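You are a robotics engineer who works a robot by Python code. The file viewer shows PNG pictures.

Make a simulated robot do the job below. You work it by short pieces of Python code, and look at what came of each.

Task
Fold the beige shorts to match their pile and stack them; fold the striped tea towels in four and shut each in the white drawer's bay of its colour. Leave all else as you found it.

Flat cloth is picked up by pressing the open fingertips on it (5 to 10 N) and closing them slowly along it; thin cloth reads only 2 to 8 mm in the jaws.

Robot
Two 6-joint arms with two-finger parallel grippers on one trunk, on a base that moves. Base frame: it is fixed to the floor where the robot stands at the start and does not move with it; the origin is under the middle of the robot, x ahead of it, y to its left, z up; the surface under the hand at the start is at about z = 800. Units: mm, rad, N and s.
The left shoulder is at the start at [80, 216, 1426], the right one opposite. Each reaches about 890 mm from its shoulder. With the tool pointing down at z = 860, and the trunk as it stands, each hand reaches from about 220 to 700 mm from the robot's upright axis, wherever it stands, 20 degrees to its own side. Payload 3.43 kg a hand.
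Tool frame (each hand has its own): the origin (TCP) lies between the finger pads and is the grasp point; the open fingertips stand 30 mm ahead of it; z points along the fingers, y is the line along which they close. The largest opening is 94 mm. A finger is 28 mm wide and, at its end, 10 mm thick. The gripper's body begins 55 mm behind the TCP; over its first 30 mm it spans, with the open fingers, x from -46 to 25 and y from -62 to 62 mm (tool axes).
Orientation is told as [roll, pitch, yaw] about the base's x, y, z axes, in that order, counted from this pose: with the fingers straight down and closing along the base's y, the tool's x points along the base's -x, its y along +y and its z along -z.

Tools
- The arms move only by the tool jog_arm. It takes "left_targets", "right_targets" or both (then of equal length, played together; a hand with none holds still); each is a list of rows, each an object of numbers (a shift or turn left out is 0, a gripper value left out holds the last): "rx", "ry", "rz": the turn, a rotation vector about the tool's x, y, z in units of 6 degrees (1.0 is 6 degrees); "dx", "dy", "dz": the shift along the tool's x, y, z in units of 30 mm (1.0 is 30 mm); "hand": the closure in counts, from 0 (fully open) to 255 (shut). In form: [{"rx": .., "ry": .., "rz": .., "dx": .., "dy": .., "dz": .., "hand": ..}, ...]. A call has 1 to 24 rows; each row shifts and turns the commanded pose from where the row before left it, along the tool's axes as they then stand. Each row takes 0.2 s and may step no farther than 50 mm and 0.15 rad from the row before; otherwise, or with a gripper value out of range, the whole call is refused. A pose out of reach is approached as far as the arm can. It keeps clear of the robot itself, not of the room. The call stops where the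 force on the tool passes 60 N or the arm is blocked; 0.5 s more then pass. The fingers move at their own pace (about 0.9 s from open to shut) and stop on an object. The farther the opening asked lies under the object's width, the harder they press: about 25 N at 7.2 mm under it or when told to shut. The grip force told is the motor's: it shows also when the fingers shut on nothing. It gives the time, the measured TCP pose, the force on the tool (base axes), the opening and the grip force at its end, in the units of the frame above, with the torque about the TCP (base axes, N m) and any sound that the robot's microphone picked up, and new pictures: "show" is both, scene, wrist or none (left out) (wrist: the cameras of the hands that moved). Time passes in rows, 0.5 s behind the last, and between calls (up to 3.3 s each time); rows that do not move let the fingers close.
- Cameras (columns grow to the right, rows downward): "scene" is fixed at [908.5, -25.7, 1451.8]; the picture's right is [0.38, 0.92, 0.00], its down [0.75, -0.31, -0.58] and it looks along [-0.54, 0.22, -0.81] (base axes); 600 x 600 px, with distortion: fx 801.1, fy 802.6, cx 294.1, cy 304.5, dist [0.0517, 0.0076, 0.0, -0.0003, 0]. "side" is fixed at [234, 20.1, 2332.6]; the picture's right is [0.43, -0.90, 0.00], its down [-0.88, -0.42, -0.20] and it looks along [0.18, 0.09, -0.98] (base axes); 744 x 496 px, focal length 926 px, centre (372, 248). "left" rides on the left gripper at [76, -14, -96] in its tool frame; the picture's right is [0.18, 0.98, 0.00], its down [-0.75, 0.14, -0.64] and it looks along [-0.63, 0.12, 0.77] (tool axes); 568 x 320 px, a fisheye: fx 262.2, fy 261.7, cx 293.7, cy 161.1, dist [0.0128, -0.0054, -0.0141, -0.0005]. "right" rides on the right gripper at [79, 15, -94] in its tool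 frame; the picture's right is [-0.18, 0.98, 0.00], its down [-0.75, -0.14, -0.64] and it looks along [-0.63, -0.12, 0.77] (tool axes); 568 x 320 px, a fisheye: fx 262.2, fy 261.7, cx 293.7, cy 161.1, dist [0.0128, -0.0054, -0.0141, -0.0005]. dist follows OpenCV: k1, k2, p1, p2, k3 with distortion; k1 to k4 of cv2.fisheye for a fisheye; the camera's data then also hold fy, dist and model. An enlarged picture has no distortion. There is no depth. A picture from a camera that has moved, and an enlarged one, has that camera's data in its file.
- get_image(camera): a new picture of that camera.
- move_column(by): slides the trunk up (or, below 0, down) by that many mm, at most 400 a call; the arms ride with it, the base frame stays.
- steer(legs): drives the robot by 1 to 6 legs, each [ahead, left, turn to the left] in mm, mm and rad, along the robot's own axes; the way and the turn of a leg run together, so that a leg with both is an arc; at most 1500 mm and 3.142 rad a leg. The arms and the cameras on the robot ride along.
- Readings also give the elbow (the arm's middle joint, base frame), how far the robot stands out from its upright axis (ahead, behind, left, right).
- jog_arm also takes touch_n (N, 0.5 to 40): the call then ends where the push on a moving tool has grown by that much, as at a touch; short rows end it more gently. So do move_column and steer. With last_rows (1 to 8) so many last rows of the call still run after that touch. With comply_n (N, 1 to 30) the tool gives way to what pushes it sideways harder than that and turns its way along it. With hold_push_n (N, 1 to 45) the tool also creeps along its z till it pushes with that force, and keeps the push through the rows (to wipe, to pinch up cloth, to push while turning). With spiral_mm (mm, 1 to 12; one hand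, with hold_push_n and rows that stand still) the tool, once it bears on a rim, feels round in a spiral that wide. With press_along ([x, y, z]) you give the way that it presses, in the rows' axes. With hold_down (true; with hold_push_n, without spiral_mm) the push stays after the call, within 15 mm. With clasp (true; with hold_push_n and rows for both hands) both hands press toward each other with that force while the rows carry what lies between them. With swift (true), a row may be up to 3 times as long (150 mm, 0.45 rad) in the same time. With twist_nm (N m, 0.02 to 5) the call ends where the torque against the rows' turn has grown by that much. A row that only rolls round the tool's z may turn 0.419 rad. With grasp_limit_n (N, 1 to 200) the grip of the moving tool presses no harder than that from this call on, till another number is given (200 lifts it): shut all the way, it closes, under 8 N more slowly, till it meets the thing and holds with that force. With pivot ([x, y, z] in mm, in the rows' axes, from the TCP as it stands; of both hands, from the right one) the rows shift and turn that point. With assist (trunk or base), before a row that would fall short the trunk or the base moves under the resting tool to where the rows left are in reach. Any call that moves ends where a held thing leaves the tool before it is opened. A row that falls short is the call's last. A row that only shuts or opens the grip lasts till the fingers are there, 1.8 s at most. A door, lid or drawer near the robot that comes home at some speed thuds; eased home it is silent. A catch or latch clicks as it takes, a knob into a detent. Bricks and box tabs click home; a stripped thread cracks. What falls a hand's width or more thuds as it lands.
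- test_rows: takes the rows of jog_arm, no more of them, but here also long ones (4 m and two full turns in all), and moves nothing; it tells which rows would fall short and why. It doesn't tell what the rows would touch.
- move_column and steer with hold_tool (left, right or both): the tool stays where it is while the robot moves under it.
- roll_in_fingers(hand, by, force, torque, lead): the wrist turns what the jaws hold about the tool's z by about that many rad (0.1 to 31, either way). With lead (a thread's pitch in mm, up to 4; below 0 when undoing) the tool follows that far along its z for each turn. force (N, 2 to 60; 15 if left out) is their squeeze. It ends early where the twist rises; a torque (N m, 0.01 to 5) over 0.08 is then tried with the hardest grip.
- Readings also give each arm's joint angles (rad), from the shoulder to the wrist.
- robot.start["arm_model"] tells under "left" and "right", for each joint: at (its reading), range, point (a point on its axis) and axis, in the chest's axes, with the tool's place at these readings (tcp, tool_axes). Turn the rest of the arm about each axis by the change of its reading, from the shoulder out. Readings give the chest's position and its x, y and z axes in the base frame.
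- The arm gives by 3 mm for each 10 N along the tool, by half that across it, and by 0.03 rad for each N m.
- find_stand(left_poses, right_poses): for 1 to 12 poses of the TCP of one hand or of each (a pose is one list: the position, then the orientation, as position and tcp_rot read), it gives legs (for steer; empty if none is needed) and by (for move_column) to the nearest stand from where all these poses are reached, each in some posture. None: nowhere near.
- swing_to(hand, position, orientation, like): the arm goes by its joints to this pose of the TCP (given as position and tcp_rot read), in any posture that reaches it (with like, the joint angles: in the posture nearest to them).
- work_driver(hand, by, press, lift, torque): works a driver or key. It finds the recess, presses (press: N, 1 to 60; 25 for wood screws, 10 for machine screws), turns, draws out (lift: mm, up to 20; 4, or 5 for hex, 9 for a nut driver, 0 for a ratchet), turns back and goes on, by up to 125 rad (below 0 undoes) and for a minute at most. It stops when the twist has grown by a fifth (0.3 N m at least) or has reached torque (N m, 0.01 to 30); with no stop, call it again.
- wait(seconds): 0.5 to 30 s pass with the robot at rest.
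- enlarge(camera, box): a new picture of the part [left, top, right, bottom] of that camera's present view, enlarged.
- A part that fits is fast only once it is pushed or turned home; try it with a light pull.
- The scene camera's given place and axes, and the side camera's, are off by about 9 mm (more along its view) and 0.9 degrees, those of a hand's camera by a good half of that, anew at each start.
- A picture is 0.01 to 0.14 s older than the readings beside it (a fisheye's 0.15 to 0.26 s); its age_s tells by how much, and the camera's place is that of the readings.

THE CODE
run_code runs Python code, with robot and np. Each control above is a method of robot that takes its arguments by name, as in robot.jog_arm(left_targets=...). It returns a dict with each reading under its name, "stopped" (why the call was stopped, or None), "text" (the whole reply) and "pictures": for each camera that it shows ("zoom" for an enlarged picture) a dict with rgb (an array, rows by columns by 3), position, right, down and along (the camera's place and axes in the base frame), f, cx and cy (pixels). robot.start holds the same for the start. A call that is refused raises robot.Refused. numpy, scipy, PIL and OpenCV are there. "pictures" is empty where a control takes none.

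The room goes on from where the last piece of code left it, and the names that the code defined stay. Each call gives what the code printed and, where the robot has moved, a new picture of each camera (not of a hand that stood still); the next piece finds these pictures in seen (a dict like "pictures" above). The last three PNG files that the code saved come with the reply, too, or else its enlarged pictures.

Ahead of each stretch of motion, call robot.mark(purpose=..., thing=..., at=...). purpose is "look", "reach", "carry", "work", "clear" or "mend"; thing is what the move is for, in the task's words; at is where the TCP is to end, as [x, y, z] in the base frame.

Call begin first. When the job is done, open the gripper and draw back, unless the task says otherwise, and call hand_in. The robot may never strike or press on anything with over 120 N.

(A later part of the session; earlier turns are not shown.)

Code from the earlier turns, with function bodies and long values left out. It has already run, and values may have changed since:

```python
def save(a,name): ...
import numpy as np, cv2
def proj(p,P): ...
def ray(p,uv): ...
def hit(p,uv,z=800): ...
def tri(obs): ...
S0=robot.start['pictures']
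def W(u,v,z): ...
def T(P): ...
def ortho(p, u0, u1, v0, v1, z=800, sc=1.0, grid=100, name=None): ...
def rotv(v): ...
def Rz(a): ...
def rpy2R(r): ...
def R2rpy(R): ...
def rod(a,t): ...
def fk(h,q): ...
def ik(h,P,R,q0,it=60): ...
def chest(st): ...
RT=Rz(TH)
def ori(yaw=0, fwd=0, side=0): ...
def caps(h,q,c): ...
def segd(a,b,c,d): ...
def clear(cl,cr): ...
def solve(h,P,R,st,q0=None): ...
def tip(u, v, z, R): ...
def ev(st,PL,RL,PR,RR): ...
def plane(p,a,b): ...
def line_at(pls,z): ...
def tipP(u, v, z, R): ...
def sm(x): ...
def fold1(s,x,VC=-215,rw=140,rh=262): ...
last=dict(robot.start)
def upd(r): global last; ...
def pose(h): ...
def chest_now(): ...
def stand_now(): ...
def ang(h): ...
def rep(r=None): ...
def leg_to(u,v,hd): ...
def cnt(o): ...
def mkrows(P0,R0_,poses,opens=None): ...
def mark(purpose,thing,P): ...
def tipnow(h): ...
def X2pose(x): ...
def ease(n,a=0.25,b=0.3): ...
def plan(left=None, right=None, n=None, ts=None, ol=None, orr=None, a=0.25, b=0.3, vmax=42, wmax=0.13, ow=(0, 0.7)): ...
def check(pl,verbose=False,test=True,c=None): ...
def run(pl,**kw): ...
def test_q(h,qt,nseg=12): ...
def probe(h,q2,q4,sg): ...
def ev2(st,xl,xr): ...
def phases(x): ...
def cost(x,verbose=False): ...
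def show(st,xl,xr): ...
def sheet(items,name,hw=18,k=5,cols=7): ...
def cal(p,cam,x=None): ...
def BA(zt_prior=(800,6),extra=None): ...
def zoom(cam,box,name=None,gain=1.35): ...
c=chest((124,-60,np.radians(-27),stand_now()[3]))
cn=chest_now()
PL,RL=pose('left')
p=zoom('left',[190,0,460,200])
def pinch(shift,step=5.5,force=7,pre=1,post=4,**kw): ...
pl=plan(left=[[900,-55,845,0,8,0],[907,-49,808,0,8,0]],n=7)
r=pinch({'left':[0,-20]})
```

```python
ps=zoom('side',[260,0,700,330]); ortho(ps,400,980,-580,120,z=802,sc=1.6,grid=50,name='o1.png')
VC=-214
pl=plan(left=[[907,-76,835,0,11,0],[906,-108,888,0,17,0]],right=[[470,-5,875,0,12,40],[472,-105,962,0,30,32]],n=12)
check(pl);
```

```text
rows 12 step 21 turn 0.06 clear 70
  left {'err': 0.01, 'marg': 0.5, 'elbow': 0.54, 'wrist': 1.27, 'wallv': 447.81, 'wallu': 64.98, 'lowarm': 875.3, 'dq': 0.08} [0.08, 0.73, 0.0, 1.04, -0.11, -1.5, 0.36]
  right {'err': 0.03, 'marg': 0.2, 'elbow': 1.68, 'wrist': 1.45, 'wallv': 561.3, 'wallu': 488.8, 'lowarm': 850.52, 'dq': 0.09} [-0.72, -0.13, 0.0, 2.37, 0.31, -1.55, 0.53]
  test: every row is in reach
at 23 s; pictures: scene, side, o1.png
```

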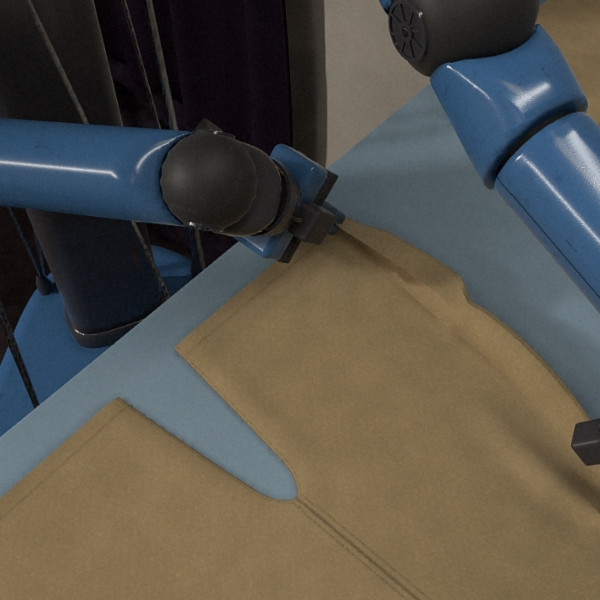

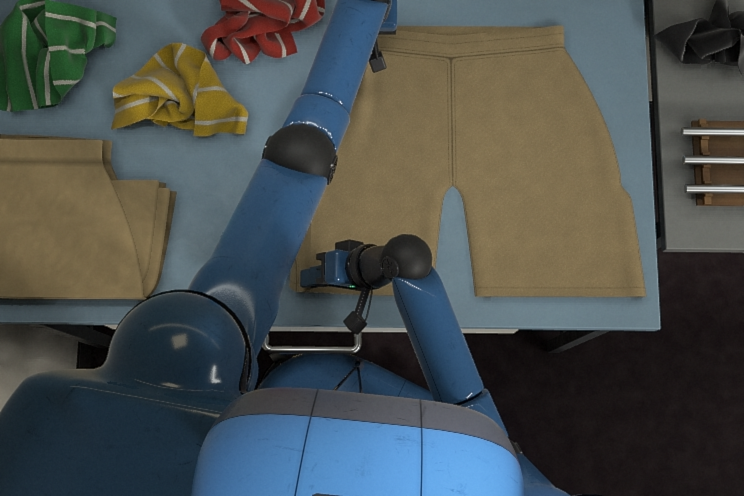

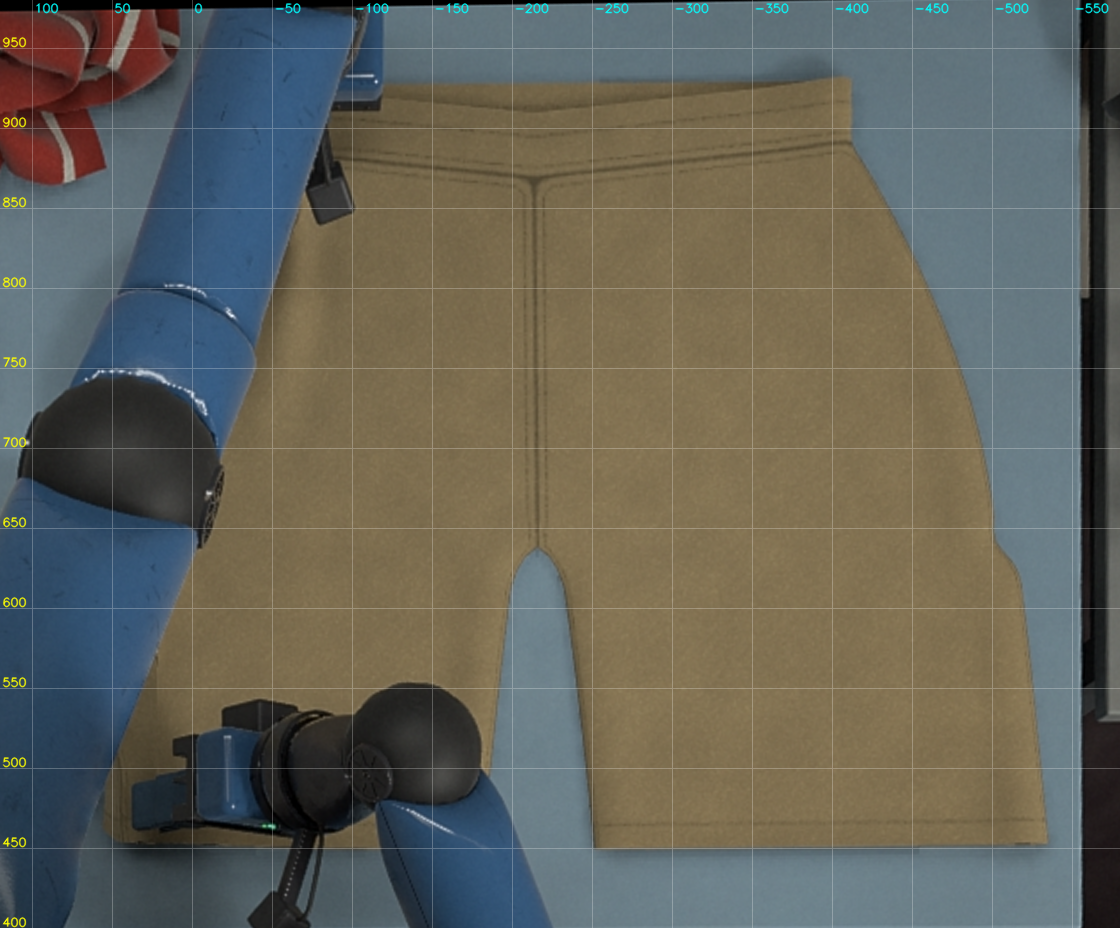

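```python
pl=plan(left=[[907,-80,838,0,11,0],[906,-108,882,0,16,0],[905,-139,908,0,20,0]],right=[[470,-10,878,0,12,40],[471,-85,960,0,30,32],[473,-147,1026,0,46,24]],n=15,a=0.4)
cm,w=check(pl)
ps_=[(a[0]+30*a[1][:,2],b[0]+30*b[1][:,2]) for a,b in zip(pl['poses']['left'],pl['poses']['right'])]
print([round(np.linalg.norm(a-b)) for a,b in ps_])
show((124,-205,-26,1330),[907,-360,812,0,27,0],[470,-481,812,0,5,20])
show((124,-205,-26,1330),[907,-410,812,0,35,0],[470,-535,812,0,5,20])
```

```text
rows 15 step 25 turn 0.08 clear 69
  left {'err': 0.03, 'marg': 0.49, 'elbow': 0.53, 'wrist': 1.27, 'wallv': 447.81, 'wallu': 64.79, 'lowarm': 874.56, 'dq': 0.07} [0.02, 0.74, 0.0, 1.08, -0.14, -1.5, 0.42]
  right {'err': 0.02, 'marg': -0.01, 'elbow': 1.67, 'wrist': 1.46, 'wallv': 560.84, 'wallu': 487.98, 'lowarm': 849.08, 'dq': 0.1} [-0.78, -0.18, 0.0, 2.57, 0.03, -1.51, 0.52]
  test: right hand would fall short: row 15 (row 15: joint 3 at its end (1 is at the shoulder); short by 5.0 mm and 0.017 rad; the last pose is in reach with the trunk moved by 50.0 mm; with assist the robot looks for a place from which the rows are in reach)
[449, 448, 447, 446, 444, 443, 442, 442, 442, 443, 444, 445, 447, 448, 448]
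err 0.0 marg 0.11 elbow 0.56 clear 223 inward 0.10 [-0.1, 0.83, 0.0, 0.56, -0.29, -1.0, 0.66] [-0.1, 0.06, 0.0, 1.82, 0.38, -1.9, -0.22]
err 2.7 marg 0.08 elbow 0.27 clear 235 inward 0.19 [-0.19, 0.95, 0.0, 0.27, -0.51, -0.78, 0.93] [0.03, 0.11, 0.0, 1.75, 0.37, -1.93, -0.34]
at 23 s; pictures: scene, side
```

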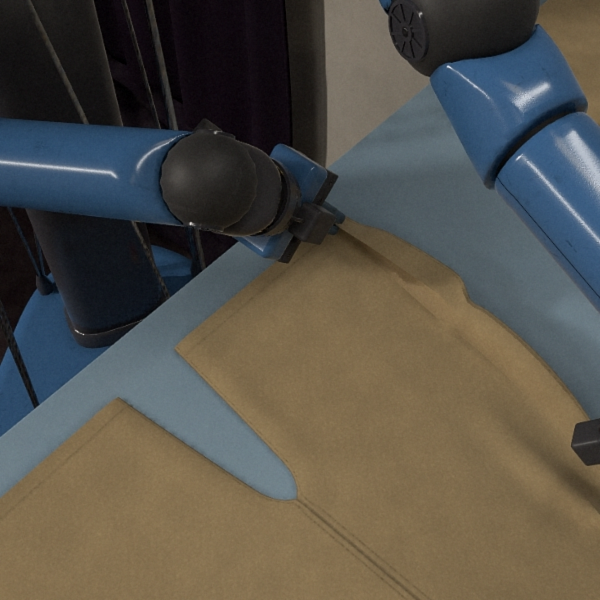

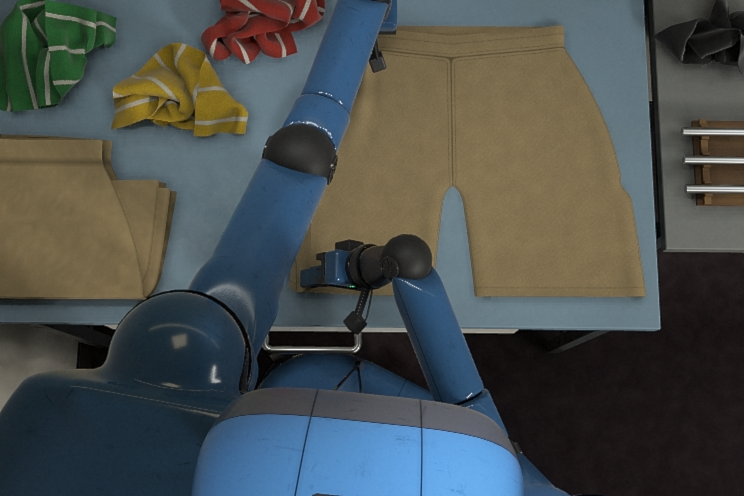

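```python
pl=plan(left=[[907,-80,838,0,11,0],[906,-104,878,0,16,0],[905,-129,902,0,20,0]],right=[[470,-10,878,0,12,40],[471,-82,955,0,26,36],[473,-140,1018,0,36,32]],n=15,a=0.45)
cm,w=check(pl)
t=robot.test_rows(**{h+'_targets':rw for h,rw in pl['rows'].items()})['text']
assert 'every row' in t
mark('work','beige shorts',pl['poses']['right'][-1][0])
r=run(pl); rep(r)
```

```text
rows 15 step 24 turn 0.06 clear 69
  left {'err': 0.03, 'marg': 0.49, 'elbow': 0.52, 'wrist': 1.27, 'wallv': 447.81, 'wallu': 64.74, 'lowarm': 874.33, 'dq': 0.07} [0.04, 0.72, 0.0, 1.09, -0.14, -1.49, 0.4]
  right {'err': 0.02, 'marg': 0.05, 'elbow': 1.67, 'wrist': 1.46, 'wallv': 560.58, 'wallu': 487.86, 'lowarm': 848.79, 'dq': 0.09} [-0.63, -0.1, 0.0, 2.52, 0.32, -1.65, 0.52]
  test: every row is in reach
stopped: None
t 26.1 stand u 125 v -54 hd -25.9 H 1330
left tip [ 904.9 -129.9  897.5] ang [-0.  19.7 -0. ] F [-1.5  2.5 -0.9] open 6.0 grip 10.8 q [0.038, 0.719, 0.0, 1.086, -0.136, -1.489, 0.401]
right tip [ 475.2 -139.6 1017.7] ang [ 0.  35.7 32. ] F [-1.7  1.8 -1.8] open 2.4 grip 25.0 q [-0.632, -0.098, 0.0, 2.519, 0.325, -1.656, 0.522]
at 26 s; pictures: scene, right, left, side
```

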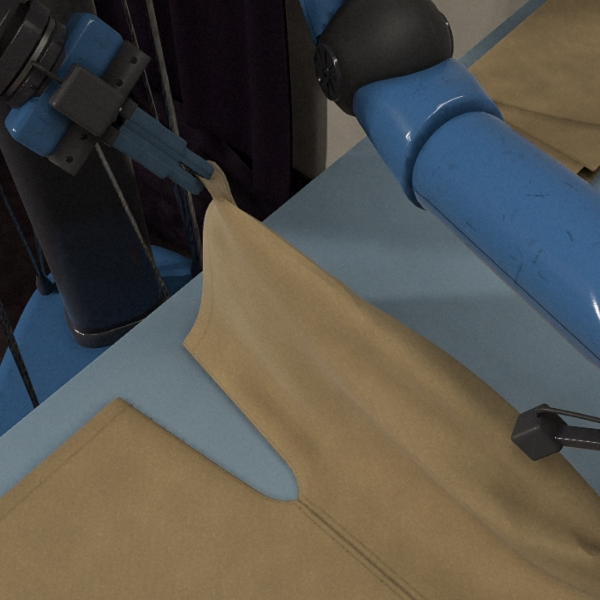

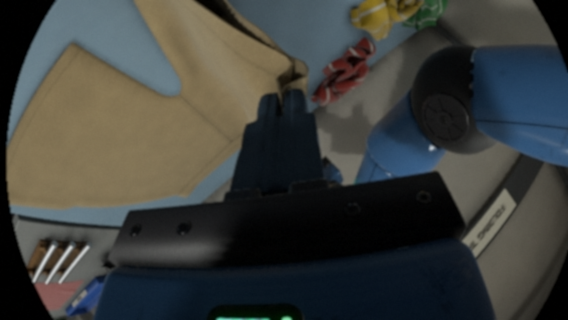

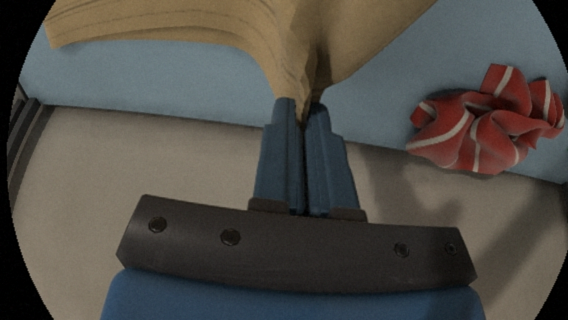

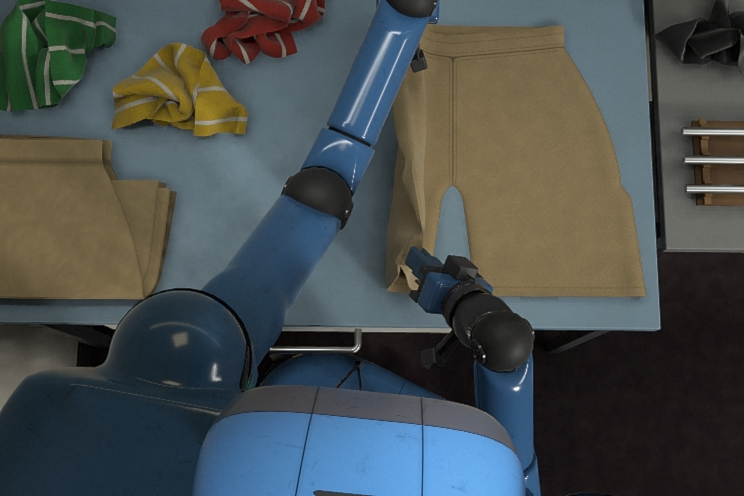

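```python
a=zoom('right',[220,20,380,160]); b=zoom('scene',[140,120,300,280]); c=zoom('left',[220,20,380,160])
save(np.clip(np.hstack([a['rgb']*1.9,b['rgb'][:568,:568]*1.7]),0,255),'z1.png'); save(np.clip(c['rgb']*1.5,0,255),'z2.png')
```

```text
at 27 s; pictures: z1.png, z2.png
```

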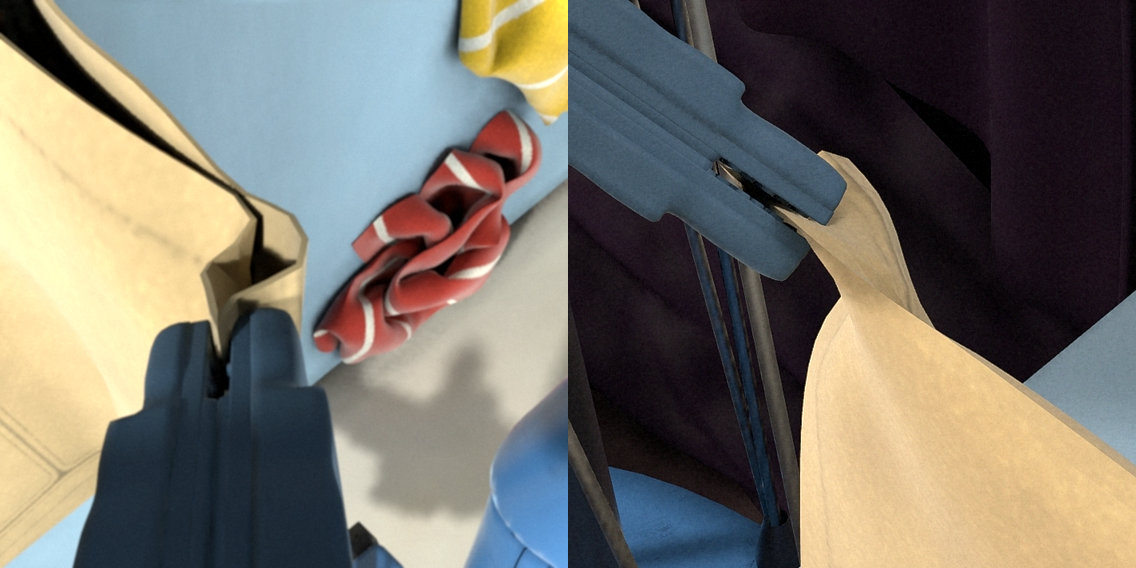

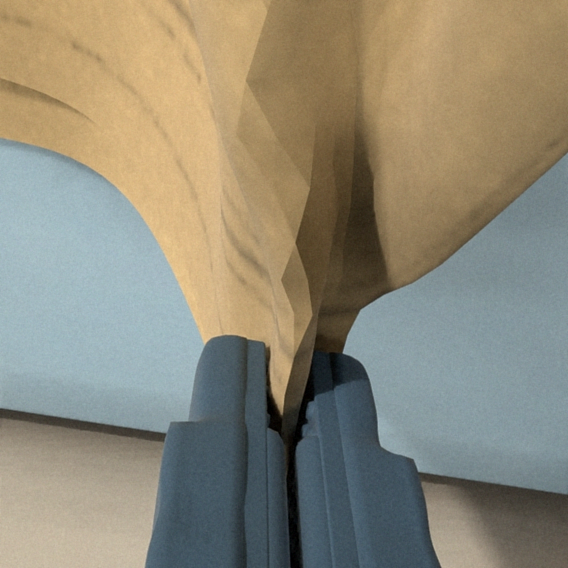

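```python
s=stand_now()
mark('work','beige shorts',pose('right')[0]+W(0,-175,0))
r=upd(robot.steer(legs=[leg_to(s[0],s[1]-175,np.degrees(s[2]))])); rep(r)
```

```text
stopped: None
t 28.6 stand u 124 v -232 hd -25.9 H 1330
left tip [ 904.3 -306.9  897.9] ang [-0.1 19.7  0.1] F [-2.9  1.8  0.1] open 6.0 grip 10.9 q [0.038, 0.717, 0.0, 1.087, -0.136, -1.489, 0.401]
right tip [ 474.6 -316.9 1017.4] ang [-0.  35.8 32.1] F [-0.8  0.5  0.2] open 2.4 grip 25.4 q [-0.63, -0.099, 0.0, 2.519, 0.326, -1.656, 0.522]
at 29 s; pictures: scene, right, left, side
```

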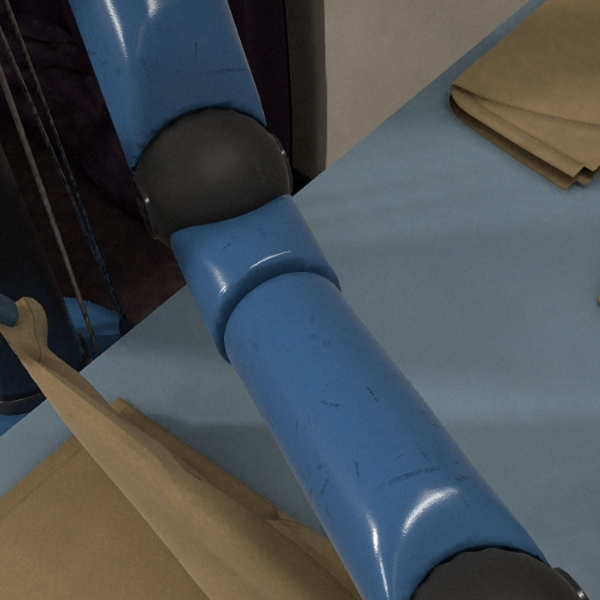

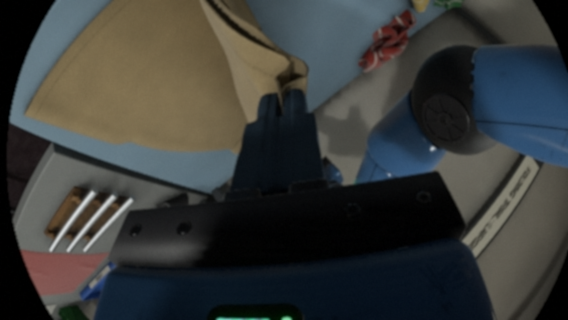

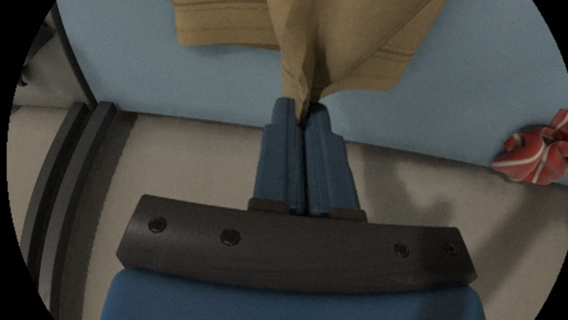

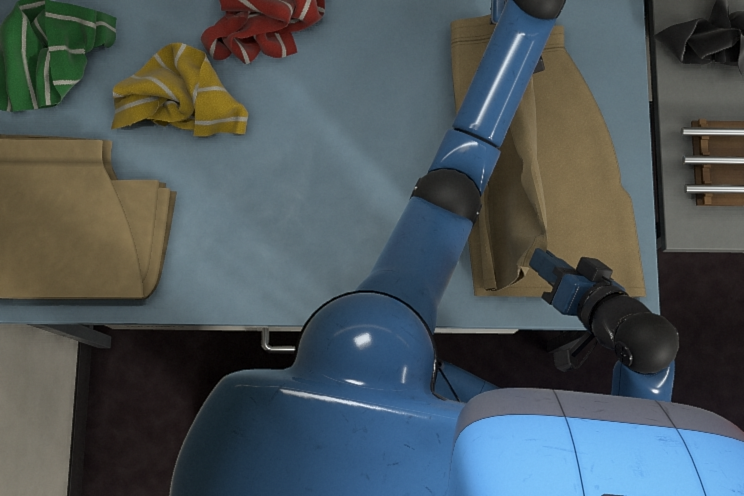

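```python
def go(pl,purpose,thing,**kw):
    cm,w=check(pl,test=False)
    n=pl['n']
    if n<=24:
        t=robot.test_rows(**{h+'_targets':rw for h,rw in pl['rows'].items()})['text']
        if 'every row' not in t: print('NOT RUN:',t); return None
    h=kw.pop('at',None) or list(pl['poses'])[-1]
    mark(purpose,thing,pl['poses'][h][-1][0]); r=run(pl,**kw); rep(r); return r
pl=plan(left=[[905,-326,876,0,22,0],[906,-344,846,0,25,0],[906,-356,816,0,27,0]],right=[[472,-400,960,0,24,28],[470,-455,880,0,12,24],[469,-481,818,0,4,20]],n=14,b=0.45)
r=go(pl,'work','beige shorts')
ps=zoom('side',[400,0,700,330]); ortho(ps,400,980,-580,-150,z=805,sc=1.6,grid=50,name='o1.png')
a=zoom('right',[170,0,420,200]); c=zoom('left',[170,0,420,200])
save(np.clip(np.hstack([c['rgb']*1.5,a['rgb']*1.9]),0,255),'z1.png')
```

```text
rows 14 step 25 turn 0.06 clear 93
  left {'err': 0.03, 'marg': 0.52, 'elbow': 0.78, 'wrist': 1.1, 'wallv': 625.69, 'wallu': 77.28, 'lowarm': 866.64, 'dq': 0.04} [-0.06, 0.73, 0.0, 0.78, -0.25, -1.1, 0.58]
  right {'err': 0.02, 'marg': 0.05, 'elbow': 1.86, 'wrist': 1.67, 'wallv': 905.66, 'wallu': 495.57, 'lowarm': 867.8, 'dq': 0.08} [-0.17, 0.04, 0.0, 1.86, 0.38, -1.91, -0.14]
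stopped: None
t 32.4 stand u 124 v -229 hd -25.9 H 1330
left tip [ 905.6 -354.1  817.4] ang [ 0.3 27.  -0.1] F [-4.7  2.5  3.2] open 6.0 grip 10.3 q [-0.056, 0.723, 0.0, 0.789, -0.248, -1.103, 0.579]
right tip [ 469.6 -478.7  818.4] ang [ 0.   4.  19.8] F [ 0.5 -0.4  1.6] open 2.4 grip 25.1 q [-0.176, 0.044, 0.0, 1.862, 0.372, -1.909, -0.14]
at 32 s; pictures: scene, right, left, side, o1.png, z1.png
```

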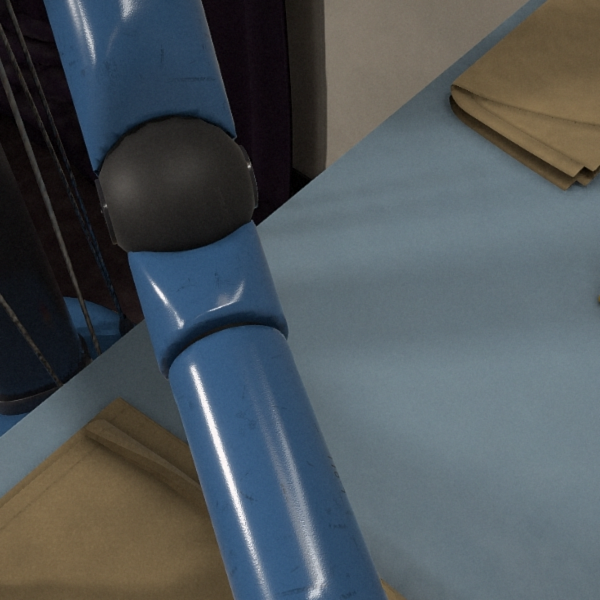

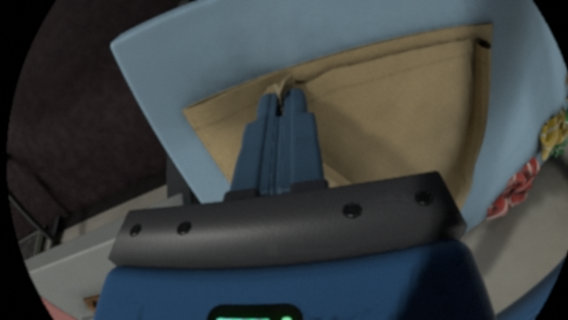

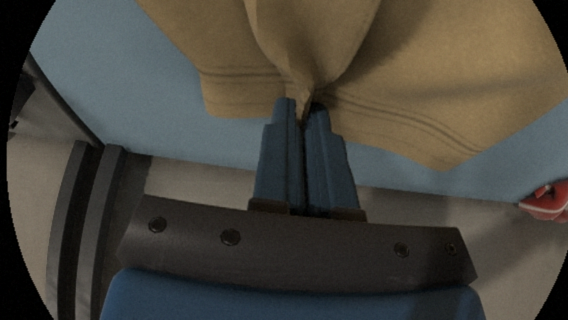

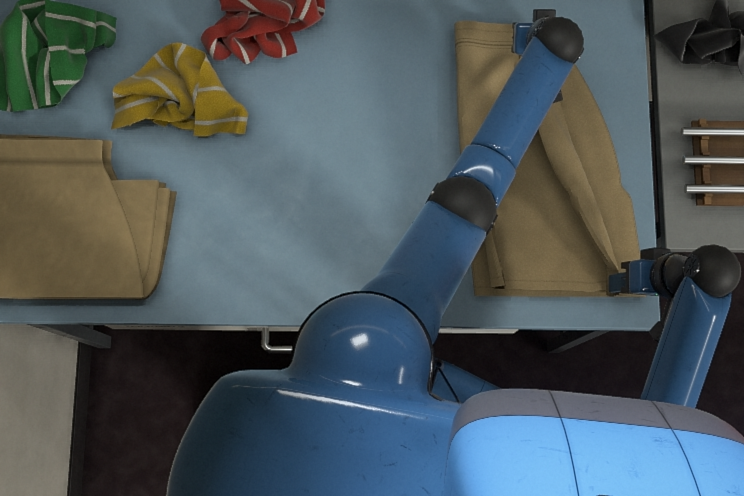

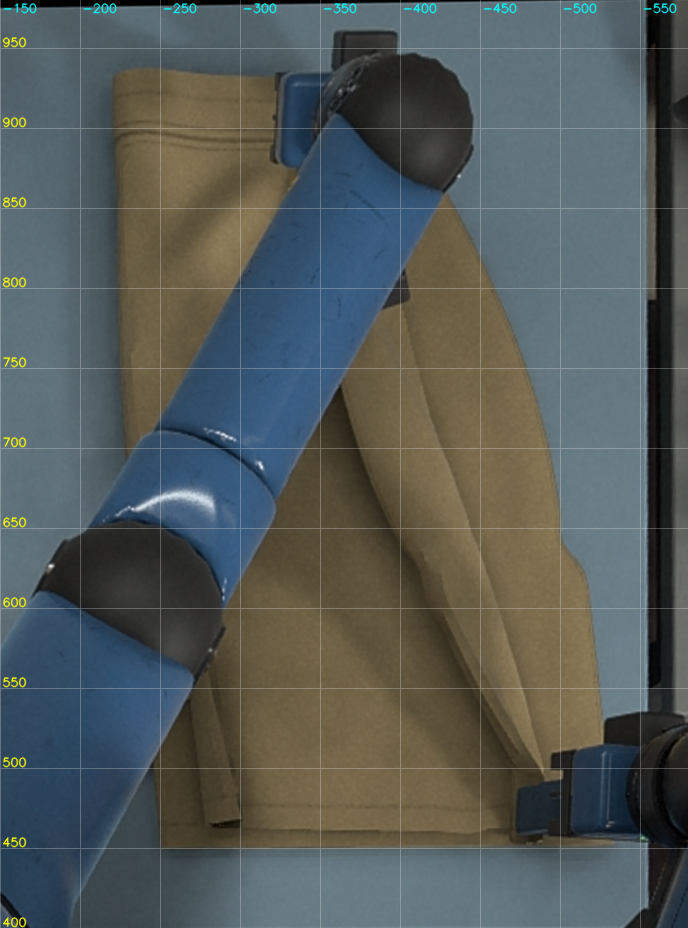

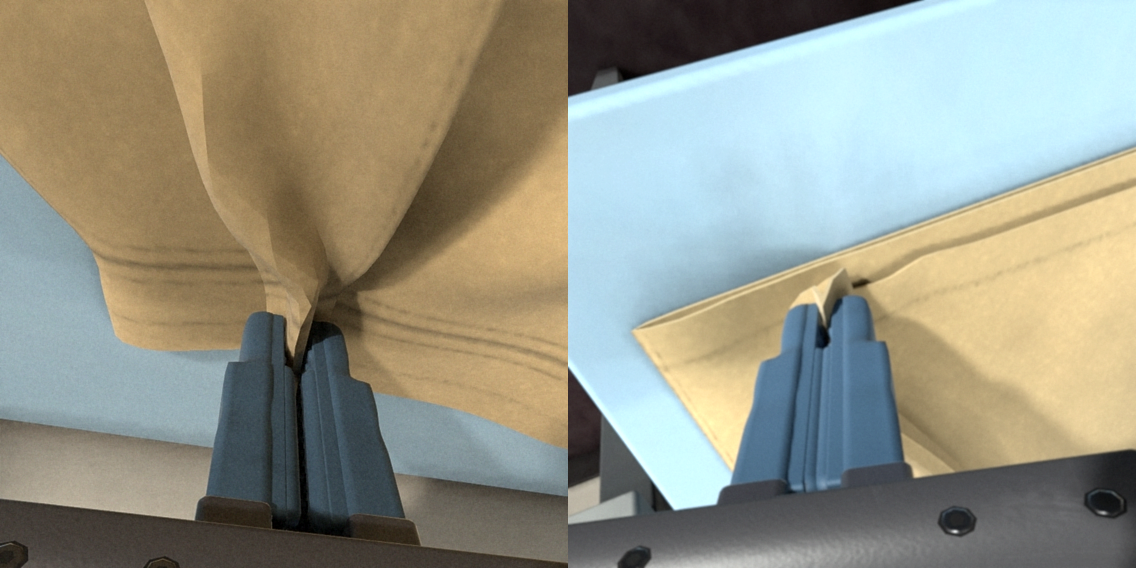

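```python
a=zoom('scene',[40,380,220,560]); b=zoom('right',[420,0,520,120])
save(np.clip(np.hstack([a['rgb'][:568,:568]*1.8,b['rgb']*1.7]),0,255),'z1.png')
c=zoom('side',[460,150,660,310],'z2.png',1.5)
c=zoom('left',[200,0,400,40],'z3.png',1.5)
```

```text
at 32 s; pictures: z1.png, z2.png, z3.png
```

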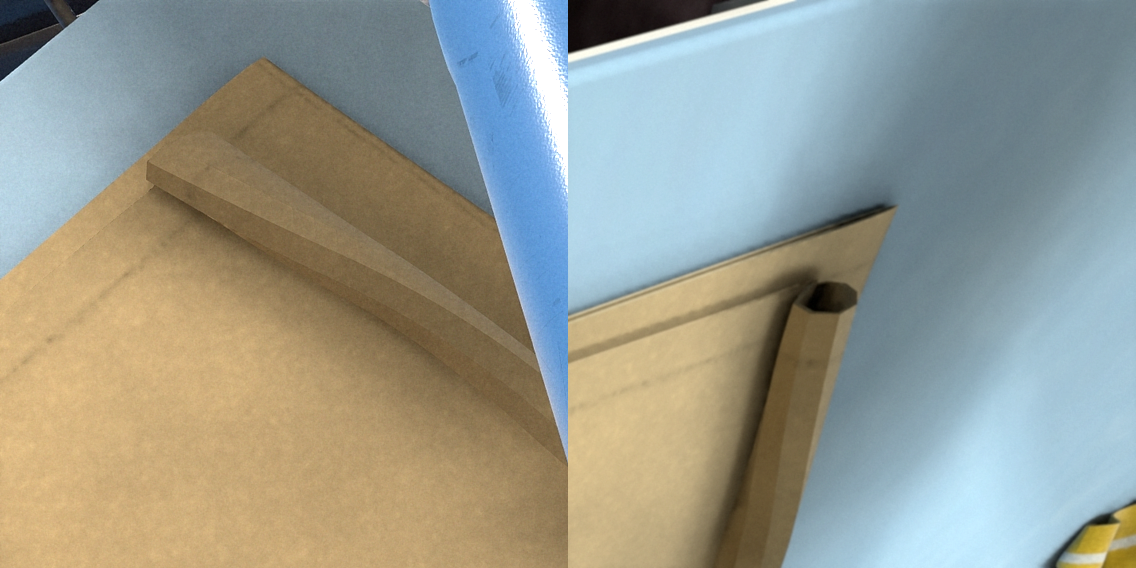

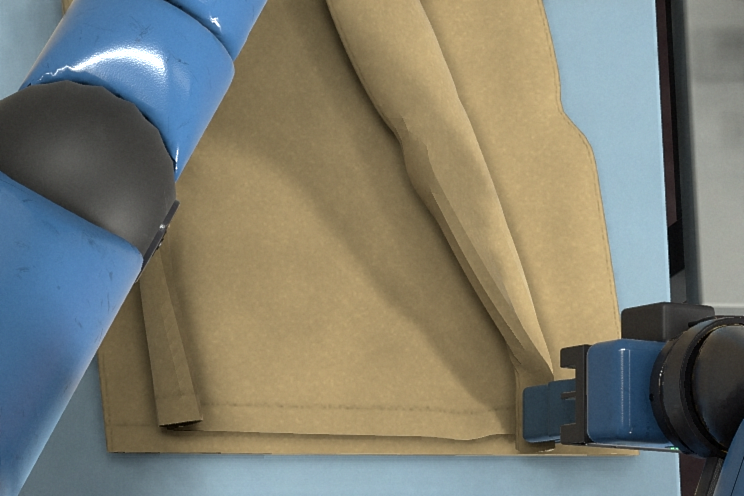

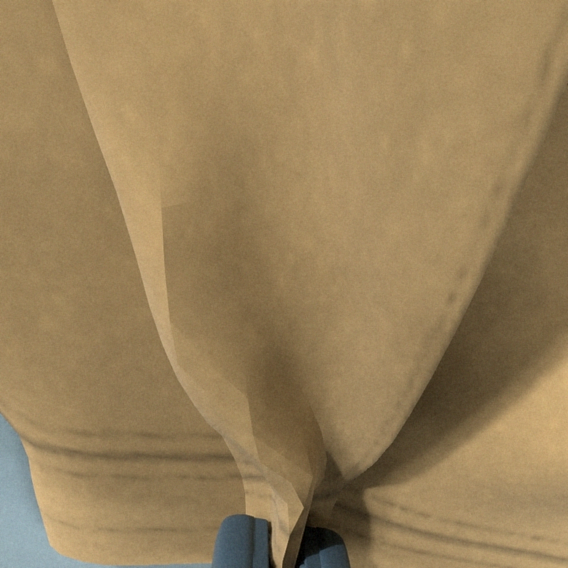

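```python
pl=plan(left=[[905,-375,816.5,0,28,-3],[903,-428,816,0,31,-9]],right=[[469,-502,814,0,2,8],[467,-562,811,0,0,-3]],n=12,a=0.45,b=0.25)
for h in ('left','right'):
    for i,row in enumerate(pl['rows'][h]): row['hand']=int(cnt(min(44,14+4*i)))
r=go(pl,'work','beige shorts')
ps=zoom('side',[400,0,700,330]); ortho(ps,400,980,-580,-150,z=805,sc=1.6,grid=50,name='o1.png')
a=zoom('right',[240,0,540,200]); c=zoom('left',[220,0,520,200])
save(np.clip(np.hstack([c['rgb']*1.5,a['rgb']*1.5]),0,255),'z1.png')
```

```text
rows 12 step 14 turn 0.05 clear 200
  left {'err': 0.05, 'marg': 0.6, 'elbow': 0.64, 'wrist': 0.89, 'wallv': 623.08, 'wallu': 78.19, 'lowarm': 858.9, 'dq': 0.04} [-0.13, 0.78, 0.0, 0.64, -0.22, -0.89, 0.72]
  right {'err': 0.05, 'marg': 0.09, 'elbow': 1.84, 'wrist': 1.91, 'wallv': 1011.05, 'wallu': 490.02, 'lowarm': 868.79, 'dq': 0.05} [-0.21, 0.08, 0.0, 1.84, -0.05, -1.91, -0.26]
stopped: None
t 35.3 stand u 123 v -229 hd -25.9 H 1330
left tip [ 903.2 -428.5  817.7] ang [-0.3 31.2 -8.7] F [0.5 3.1 4.8] open 42.5 grip 0.5 q [-0.138, 0.785, 0.0, 0.634, -0.234, -0.897, 0.723]
right tip [ 465.7 -562.1  811.1] ang [-0.1 -0.2 -2.9] F [-1.1 -0.4  0.1] open 45.1 grip 0.0 q [-0.204, 0.079, 0.0, 1.841, -0.052, -1.911, -0.264]
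at 35 s; pictures: scene, right, left, side, o1.png, z1.png
```

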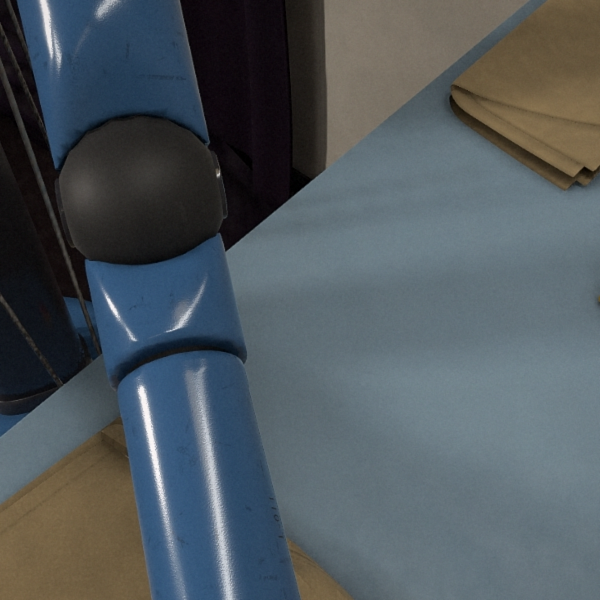

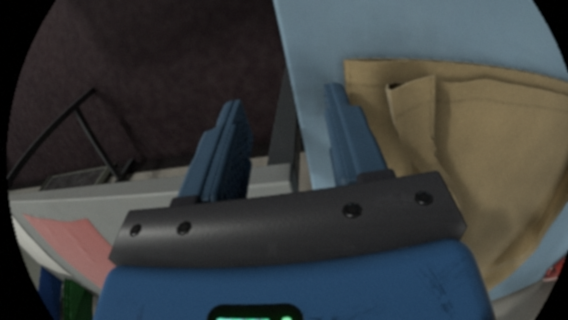

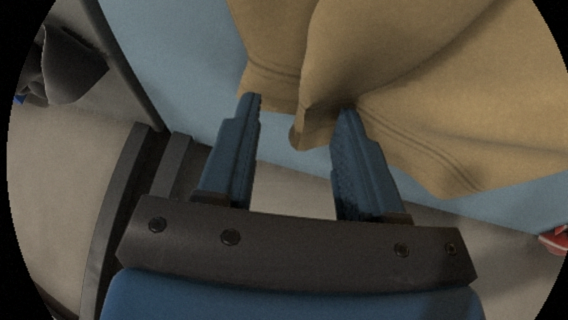

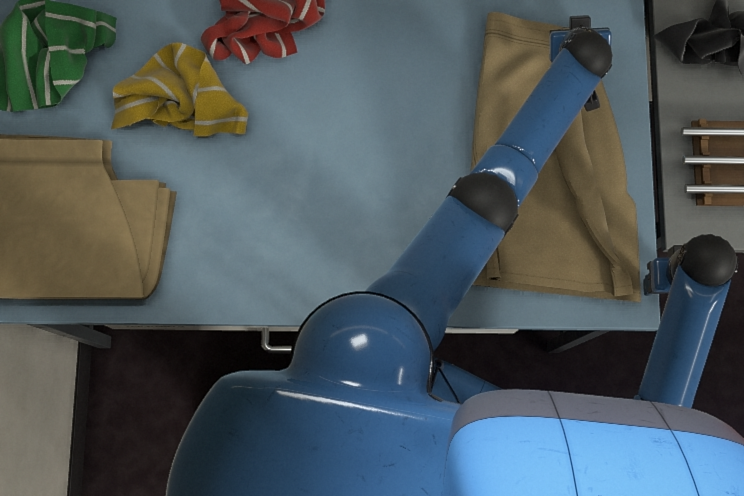

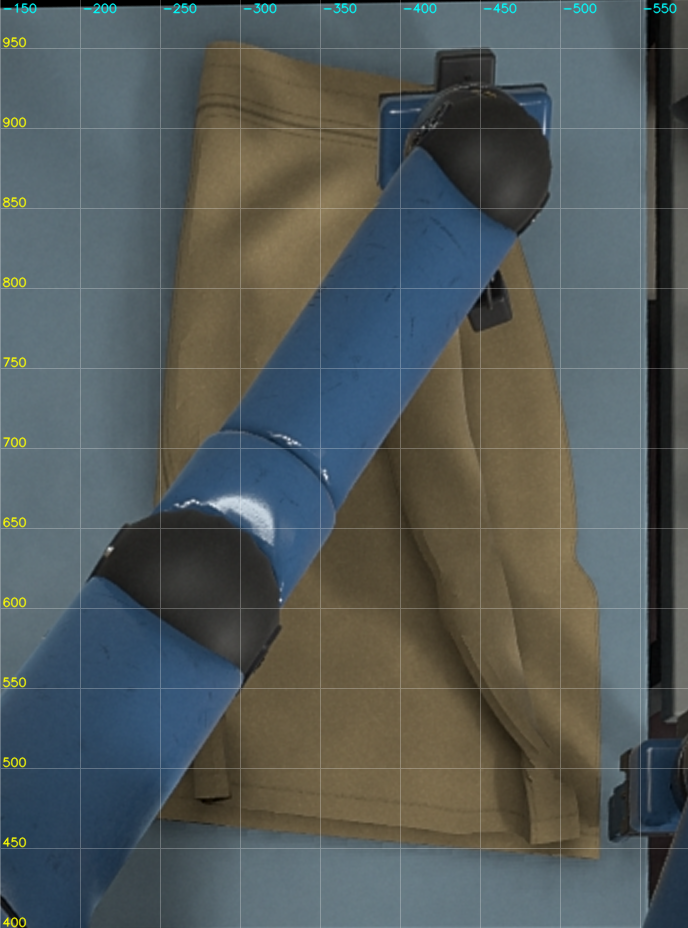

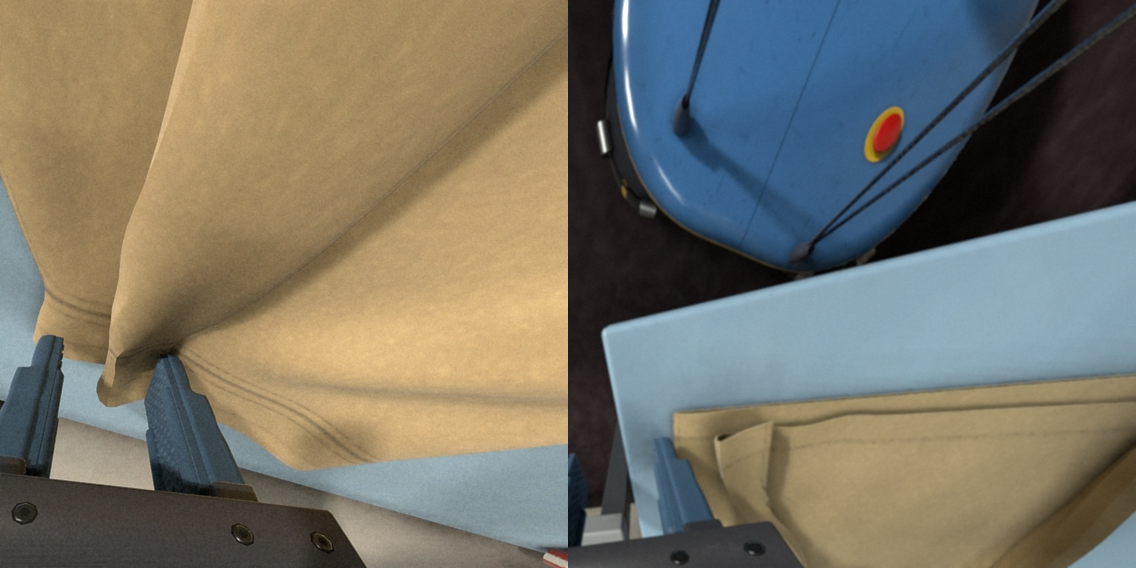

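```python
pl=plan(left=[[900,-425,850,0,28,-9],[800,-320,862,-8,15,-20]],right=[[468,-555,850,0,3,0],[520,-400,860,0,6,-12]],n=11)
r=go(pl,'mend','beige shorts')
ps=zoom('side',[400,0,700,330]); ortho(ps,400,980,-580,-150,z=805,sc=1.6,grid=50,name='o1.png')
pr=zoom('right',[60,0,360,200]); pc=zoom('left',[60,0,360,200])
save(np.clip(np.hstack([pc['rgb']*1.5,pr['rgb']*1.5]),0,255),'z1.png')
```

```text
rows 11 step 32 turn 0.05 clear 95
  left {'err': 0.02, 'marg': 0.48, 'elbow': 0.66, 'wrist': 0.93, 'wallv': 622.65, 'wallu': 81.59, 'lowarm': 867.68, 'dq': 0.12} [0.09, 0.38, 0.0, 1.52, 0.22, -1.52, 0.3]
  right {'err': 0.01, 'marg': 0.01, 'elbow': 1.83, 'wrist': 1.93, 'wallv': 908.26, 'wallu': 448.33, 'lowarm': 885.58, 'dq': 0.1} [-0.72, 0.2, 0.0, 1.83, -0.25, -1.97, 0.15]
stopped: None
t 38.0 stand u 125 v -230 hd -25.9 H 1330
left tip [ 799.5 -319.4  858.4] ang [ -7.8  15.  -20.3] F [-0.1  0.3  0.4] open 45.1 grip 0.1 q [0.089, 0.374, 0.0, 1.52, 0.223, -1.515, 0.305]
right tip [ 520.2 -399.6  859.9] ang [  0.3   6.3 -11.9] F [-0.8 -0.1 -0.2] open 45.1 grip 0.2 q [-0.719, 0.192, 0.0, 1.838, -0.248, -1.963, 0.145]
at 38 s; pictures: scene, right, left, side, o1.png, z1.png
```

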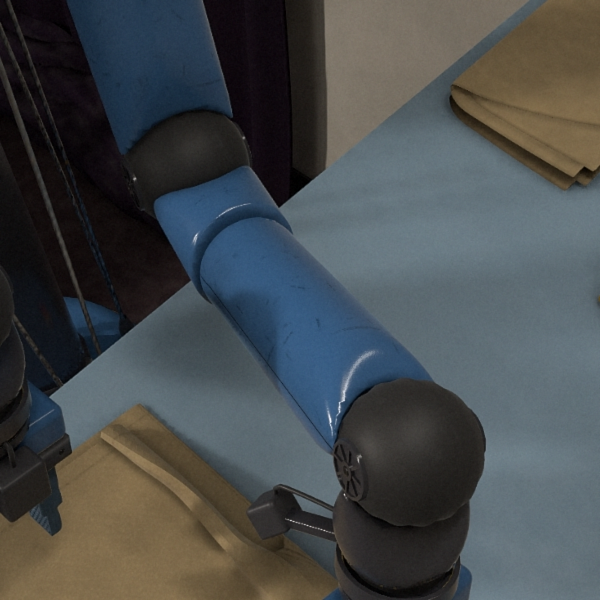

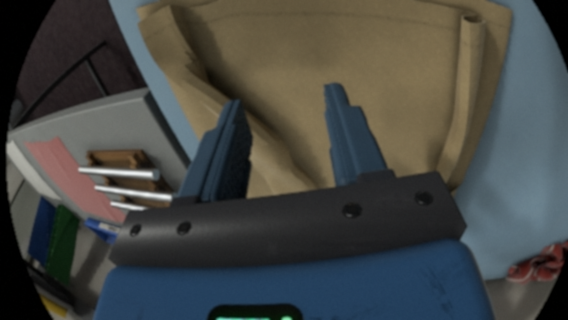

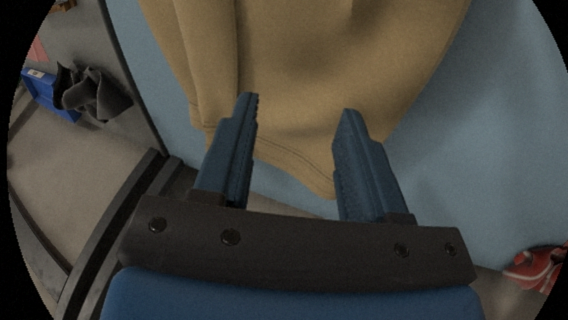

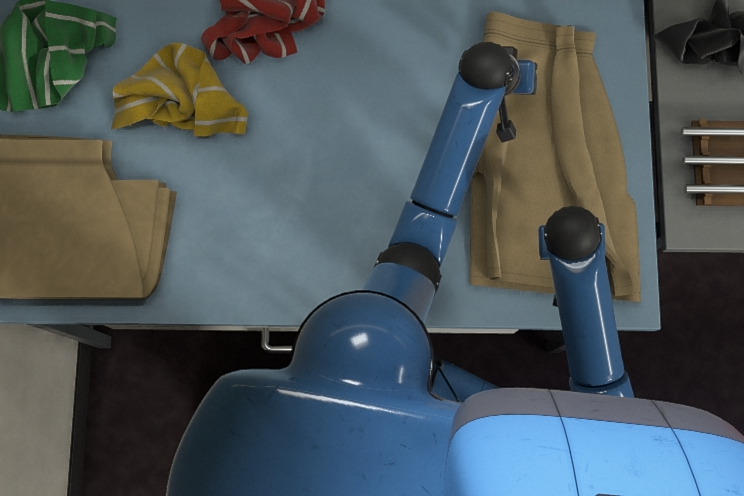

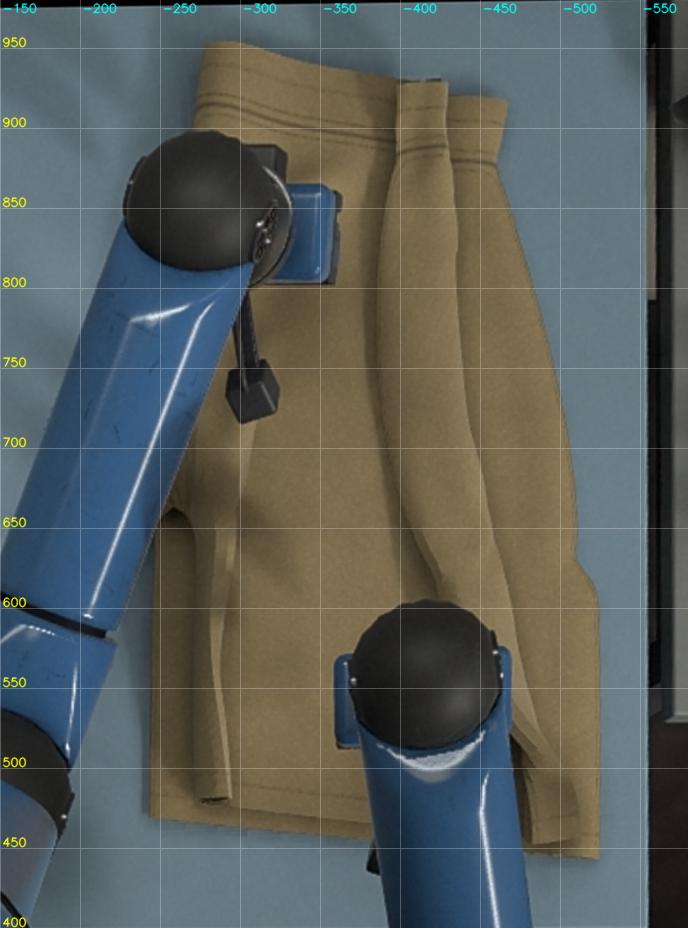

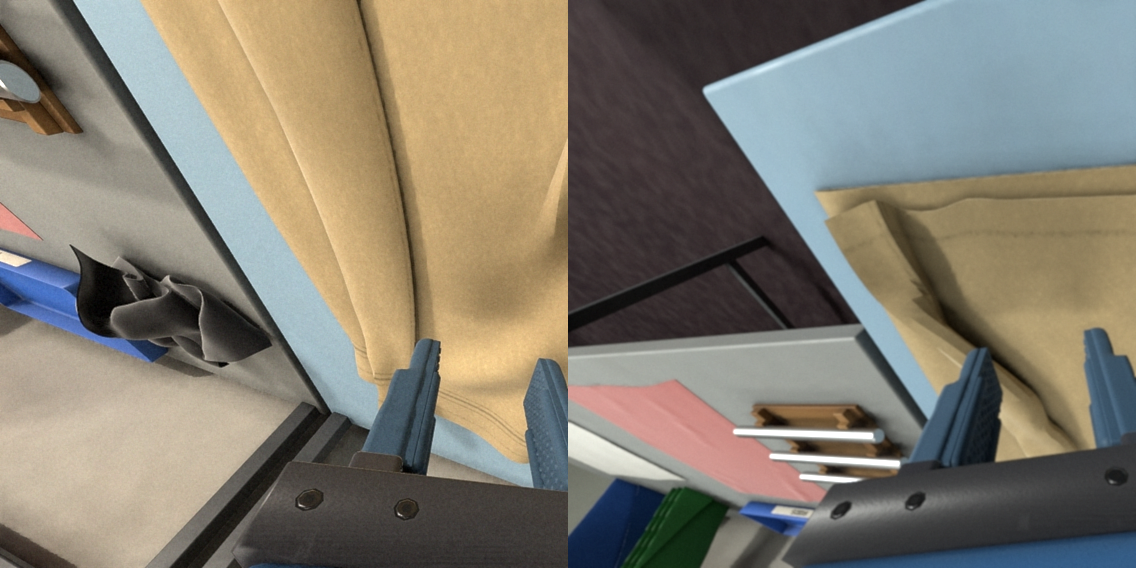

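```python
def angR(Rb):
    R=RT.T@Rb; z=R[:,2]
    side=np.degrees(np.arctan2(z[1],-z[2])); fwd=np.degrees(np.arcsin(z[0]))
    M=(RT.T@ori(0,fwd,side)).T@R; return [-np.degrees(np.arctan2(M[1,0],M[0,0])),fwd,side]
def YL(yaw,lean=0,roll=0):
    # yaw about the vertical; fingers lean toward the hand's own ahead (about its y), roll toward its left
    a=angR(Rz(np.radians(yaw))@ori(0,lean,roll)); a[0]=yaw+(a[0]-yaw+180)%360-180; return a
side=cal(S0['side'],'side')
X=tri([(side,(663,250)),(cal(S0['left'],'left'),(25,186))]); 
X=tri([(side,(663,250)),(cal(seen['right'],'right'),(148,89))]); print('side table corner',T(X[0]),X[1])
X=tri([(side,(684,189)),(cal(seen['right'],'right'),(156,173))]); print('rod end',T(X[0]),X[1])
def face(u,v,z,yaw,lean,o):
    R=ori(*YL(yaw,lean)); y=T(R[:,1]); x=T(R[:,0]); c=np.array([u,v,z])-y*o/2-(14*x if lean>3 else 0)
    return list(c)+YL(yaw,lean)
L0=face(790,-366,806.8,-10,24,80); L1=face(780,-484,806.8,-10,24,80)
R0_=face(580,-415,806.8,15,0,66); R1_=face(598,-512,806.8,15,0,66)
st=list(stand_now()); st[2]=np.degrees(st[2])
show(st,L0,R0_); show(st,L1,R1_); print(np.array(L0),np.array(R0_))
up=lambda x,d:[x[0],x[1],x[2]+d]+list(x[3:])
pl=plan(left=[up(L0,32),L0],right=[up(R0_,32),R0_],ol=80,orr=66,n=10,ow=(0,0.5)); check(pl);
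```

```text
side table corner [ 533.9 -573.5  783.2] [1.5, 1.5]
rod end [ 632.2 -602.3  819. ] [0.6, 0.6]
err 0.0 marg 0.21 elbow 1.20 clear 18 inward 0.48 [-0.21, 0.48, 0.0, 1.2, -0.2, -1.32, 0.5] [-0.48, 0.38, 0.0, 1.41, 0.0, -1.79, -0.24]
err 0.0 marg 0.26 elbow 0.66 clear -13 inward 0.38 [-0.38, 0.79, 0.0, 0.66, -0.28, -1.13, 0.73] [-0.28, 0.46, 0.0, 1.3, -0.0, -1.75, -0.43]
[ 795.6 -407.6  812.5  -10.9   23.6   -4.4] [ 588.5 -446.9  806.8   15.     0.     0. ]
rows 10 step 22 turn 0.08 clear 18
  left {'err': 0.01, 'marg': 0.5, 'elbow': 1.2, 'wrist': 1.32, 'wallv': 623.39, 'wallu': 181.85, 'lowarm': 869.7, 'dq': 0.1} [-0.21, 0.48, 0.0, 1.2, -0.2, -1.32, 0.5]
  right {'err': 0.04, 'marg': 0.04, 'elbow': 1.42, 'wrist': 1.79, 'wallv': 913.64, 'wallu': 359.67, 'lowarm': 874.8, 'dq': 0.09} [-0.48, 0.38, 0.0, 1.42, -0.0, -1.79, -0.24]
  test: every row is in reach
at 38 s; pictures: scene, side
```

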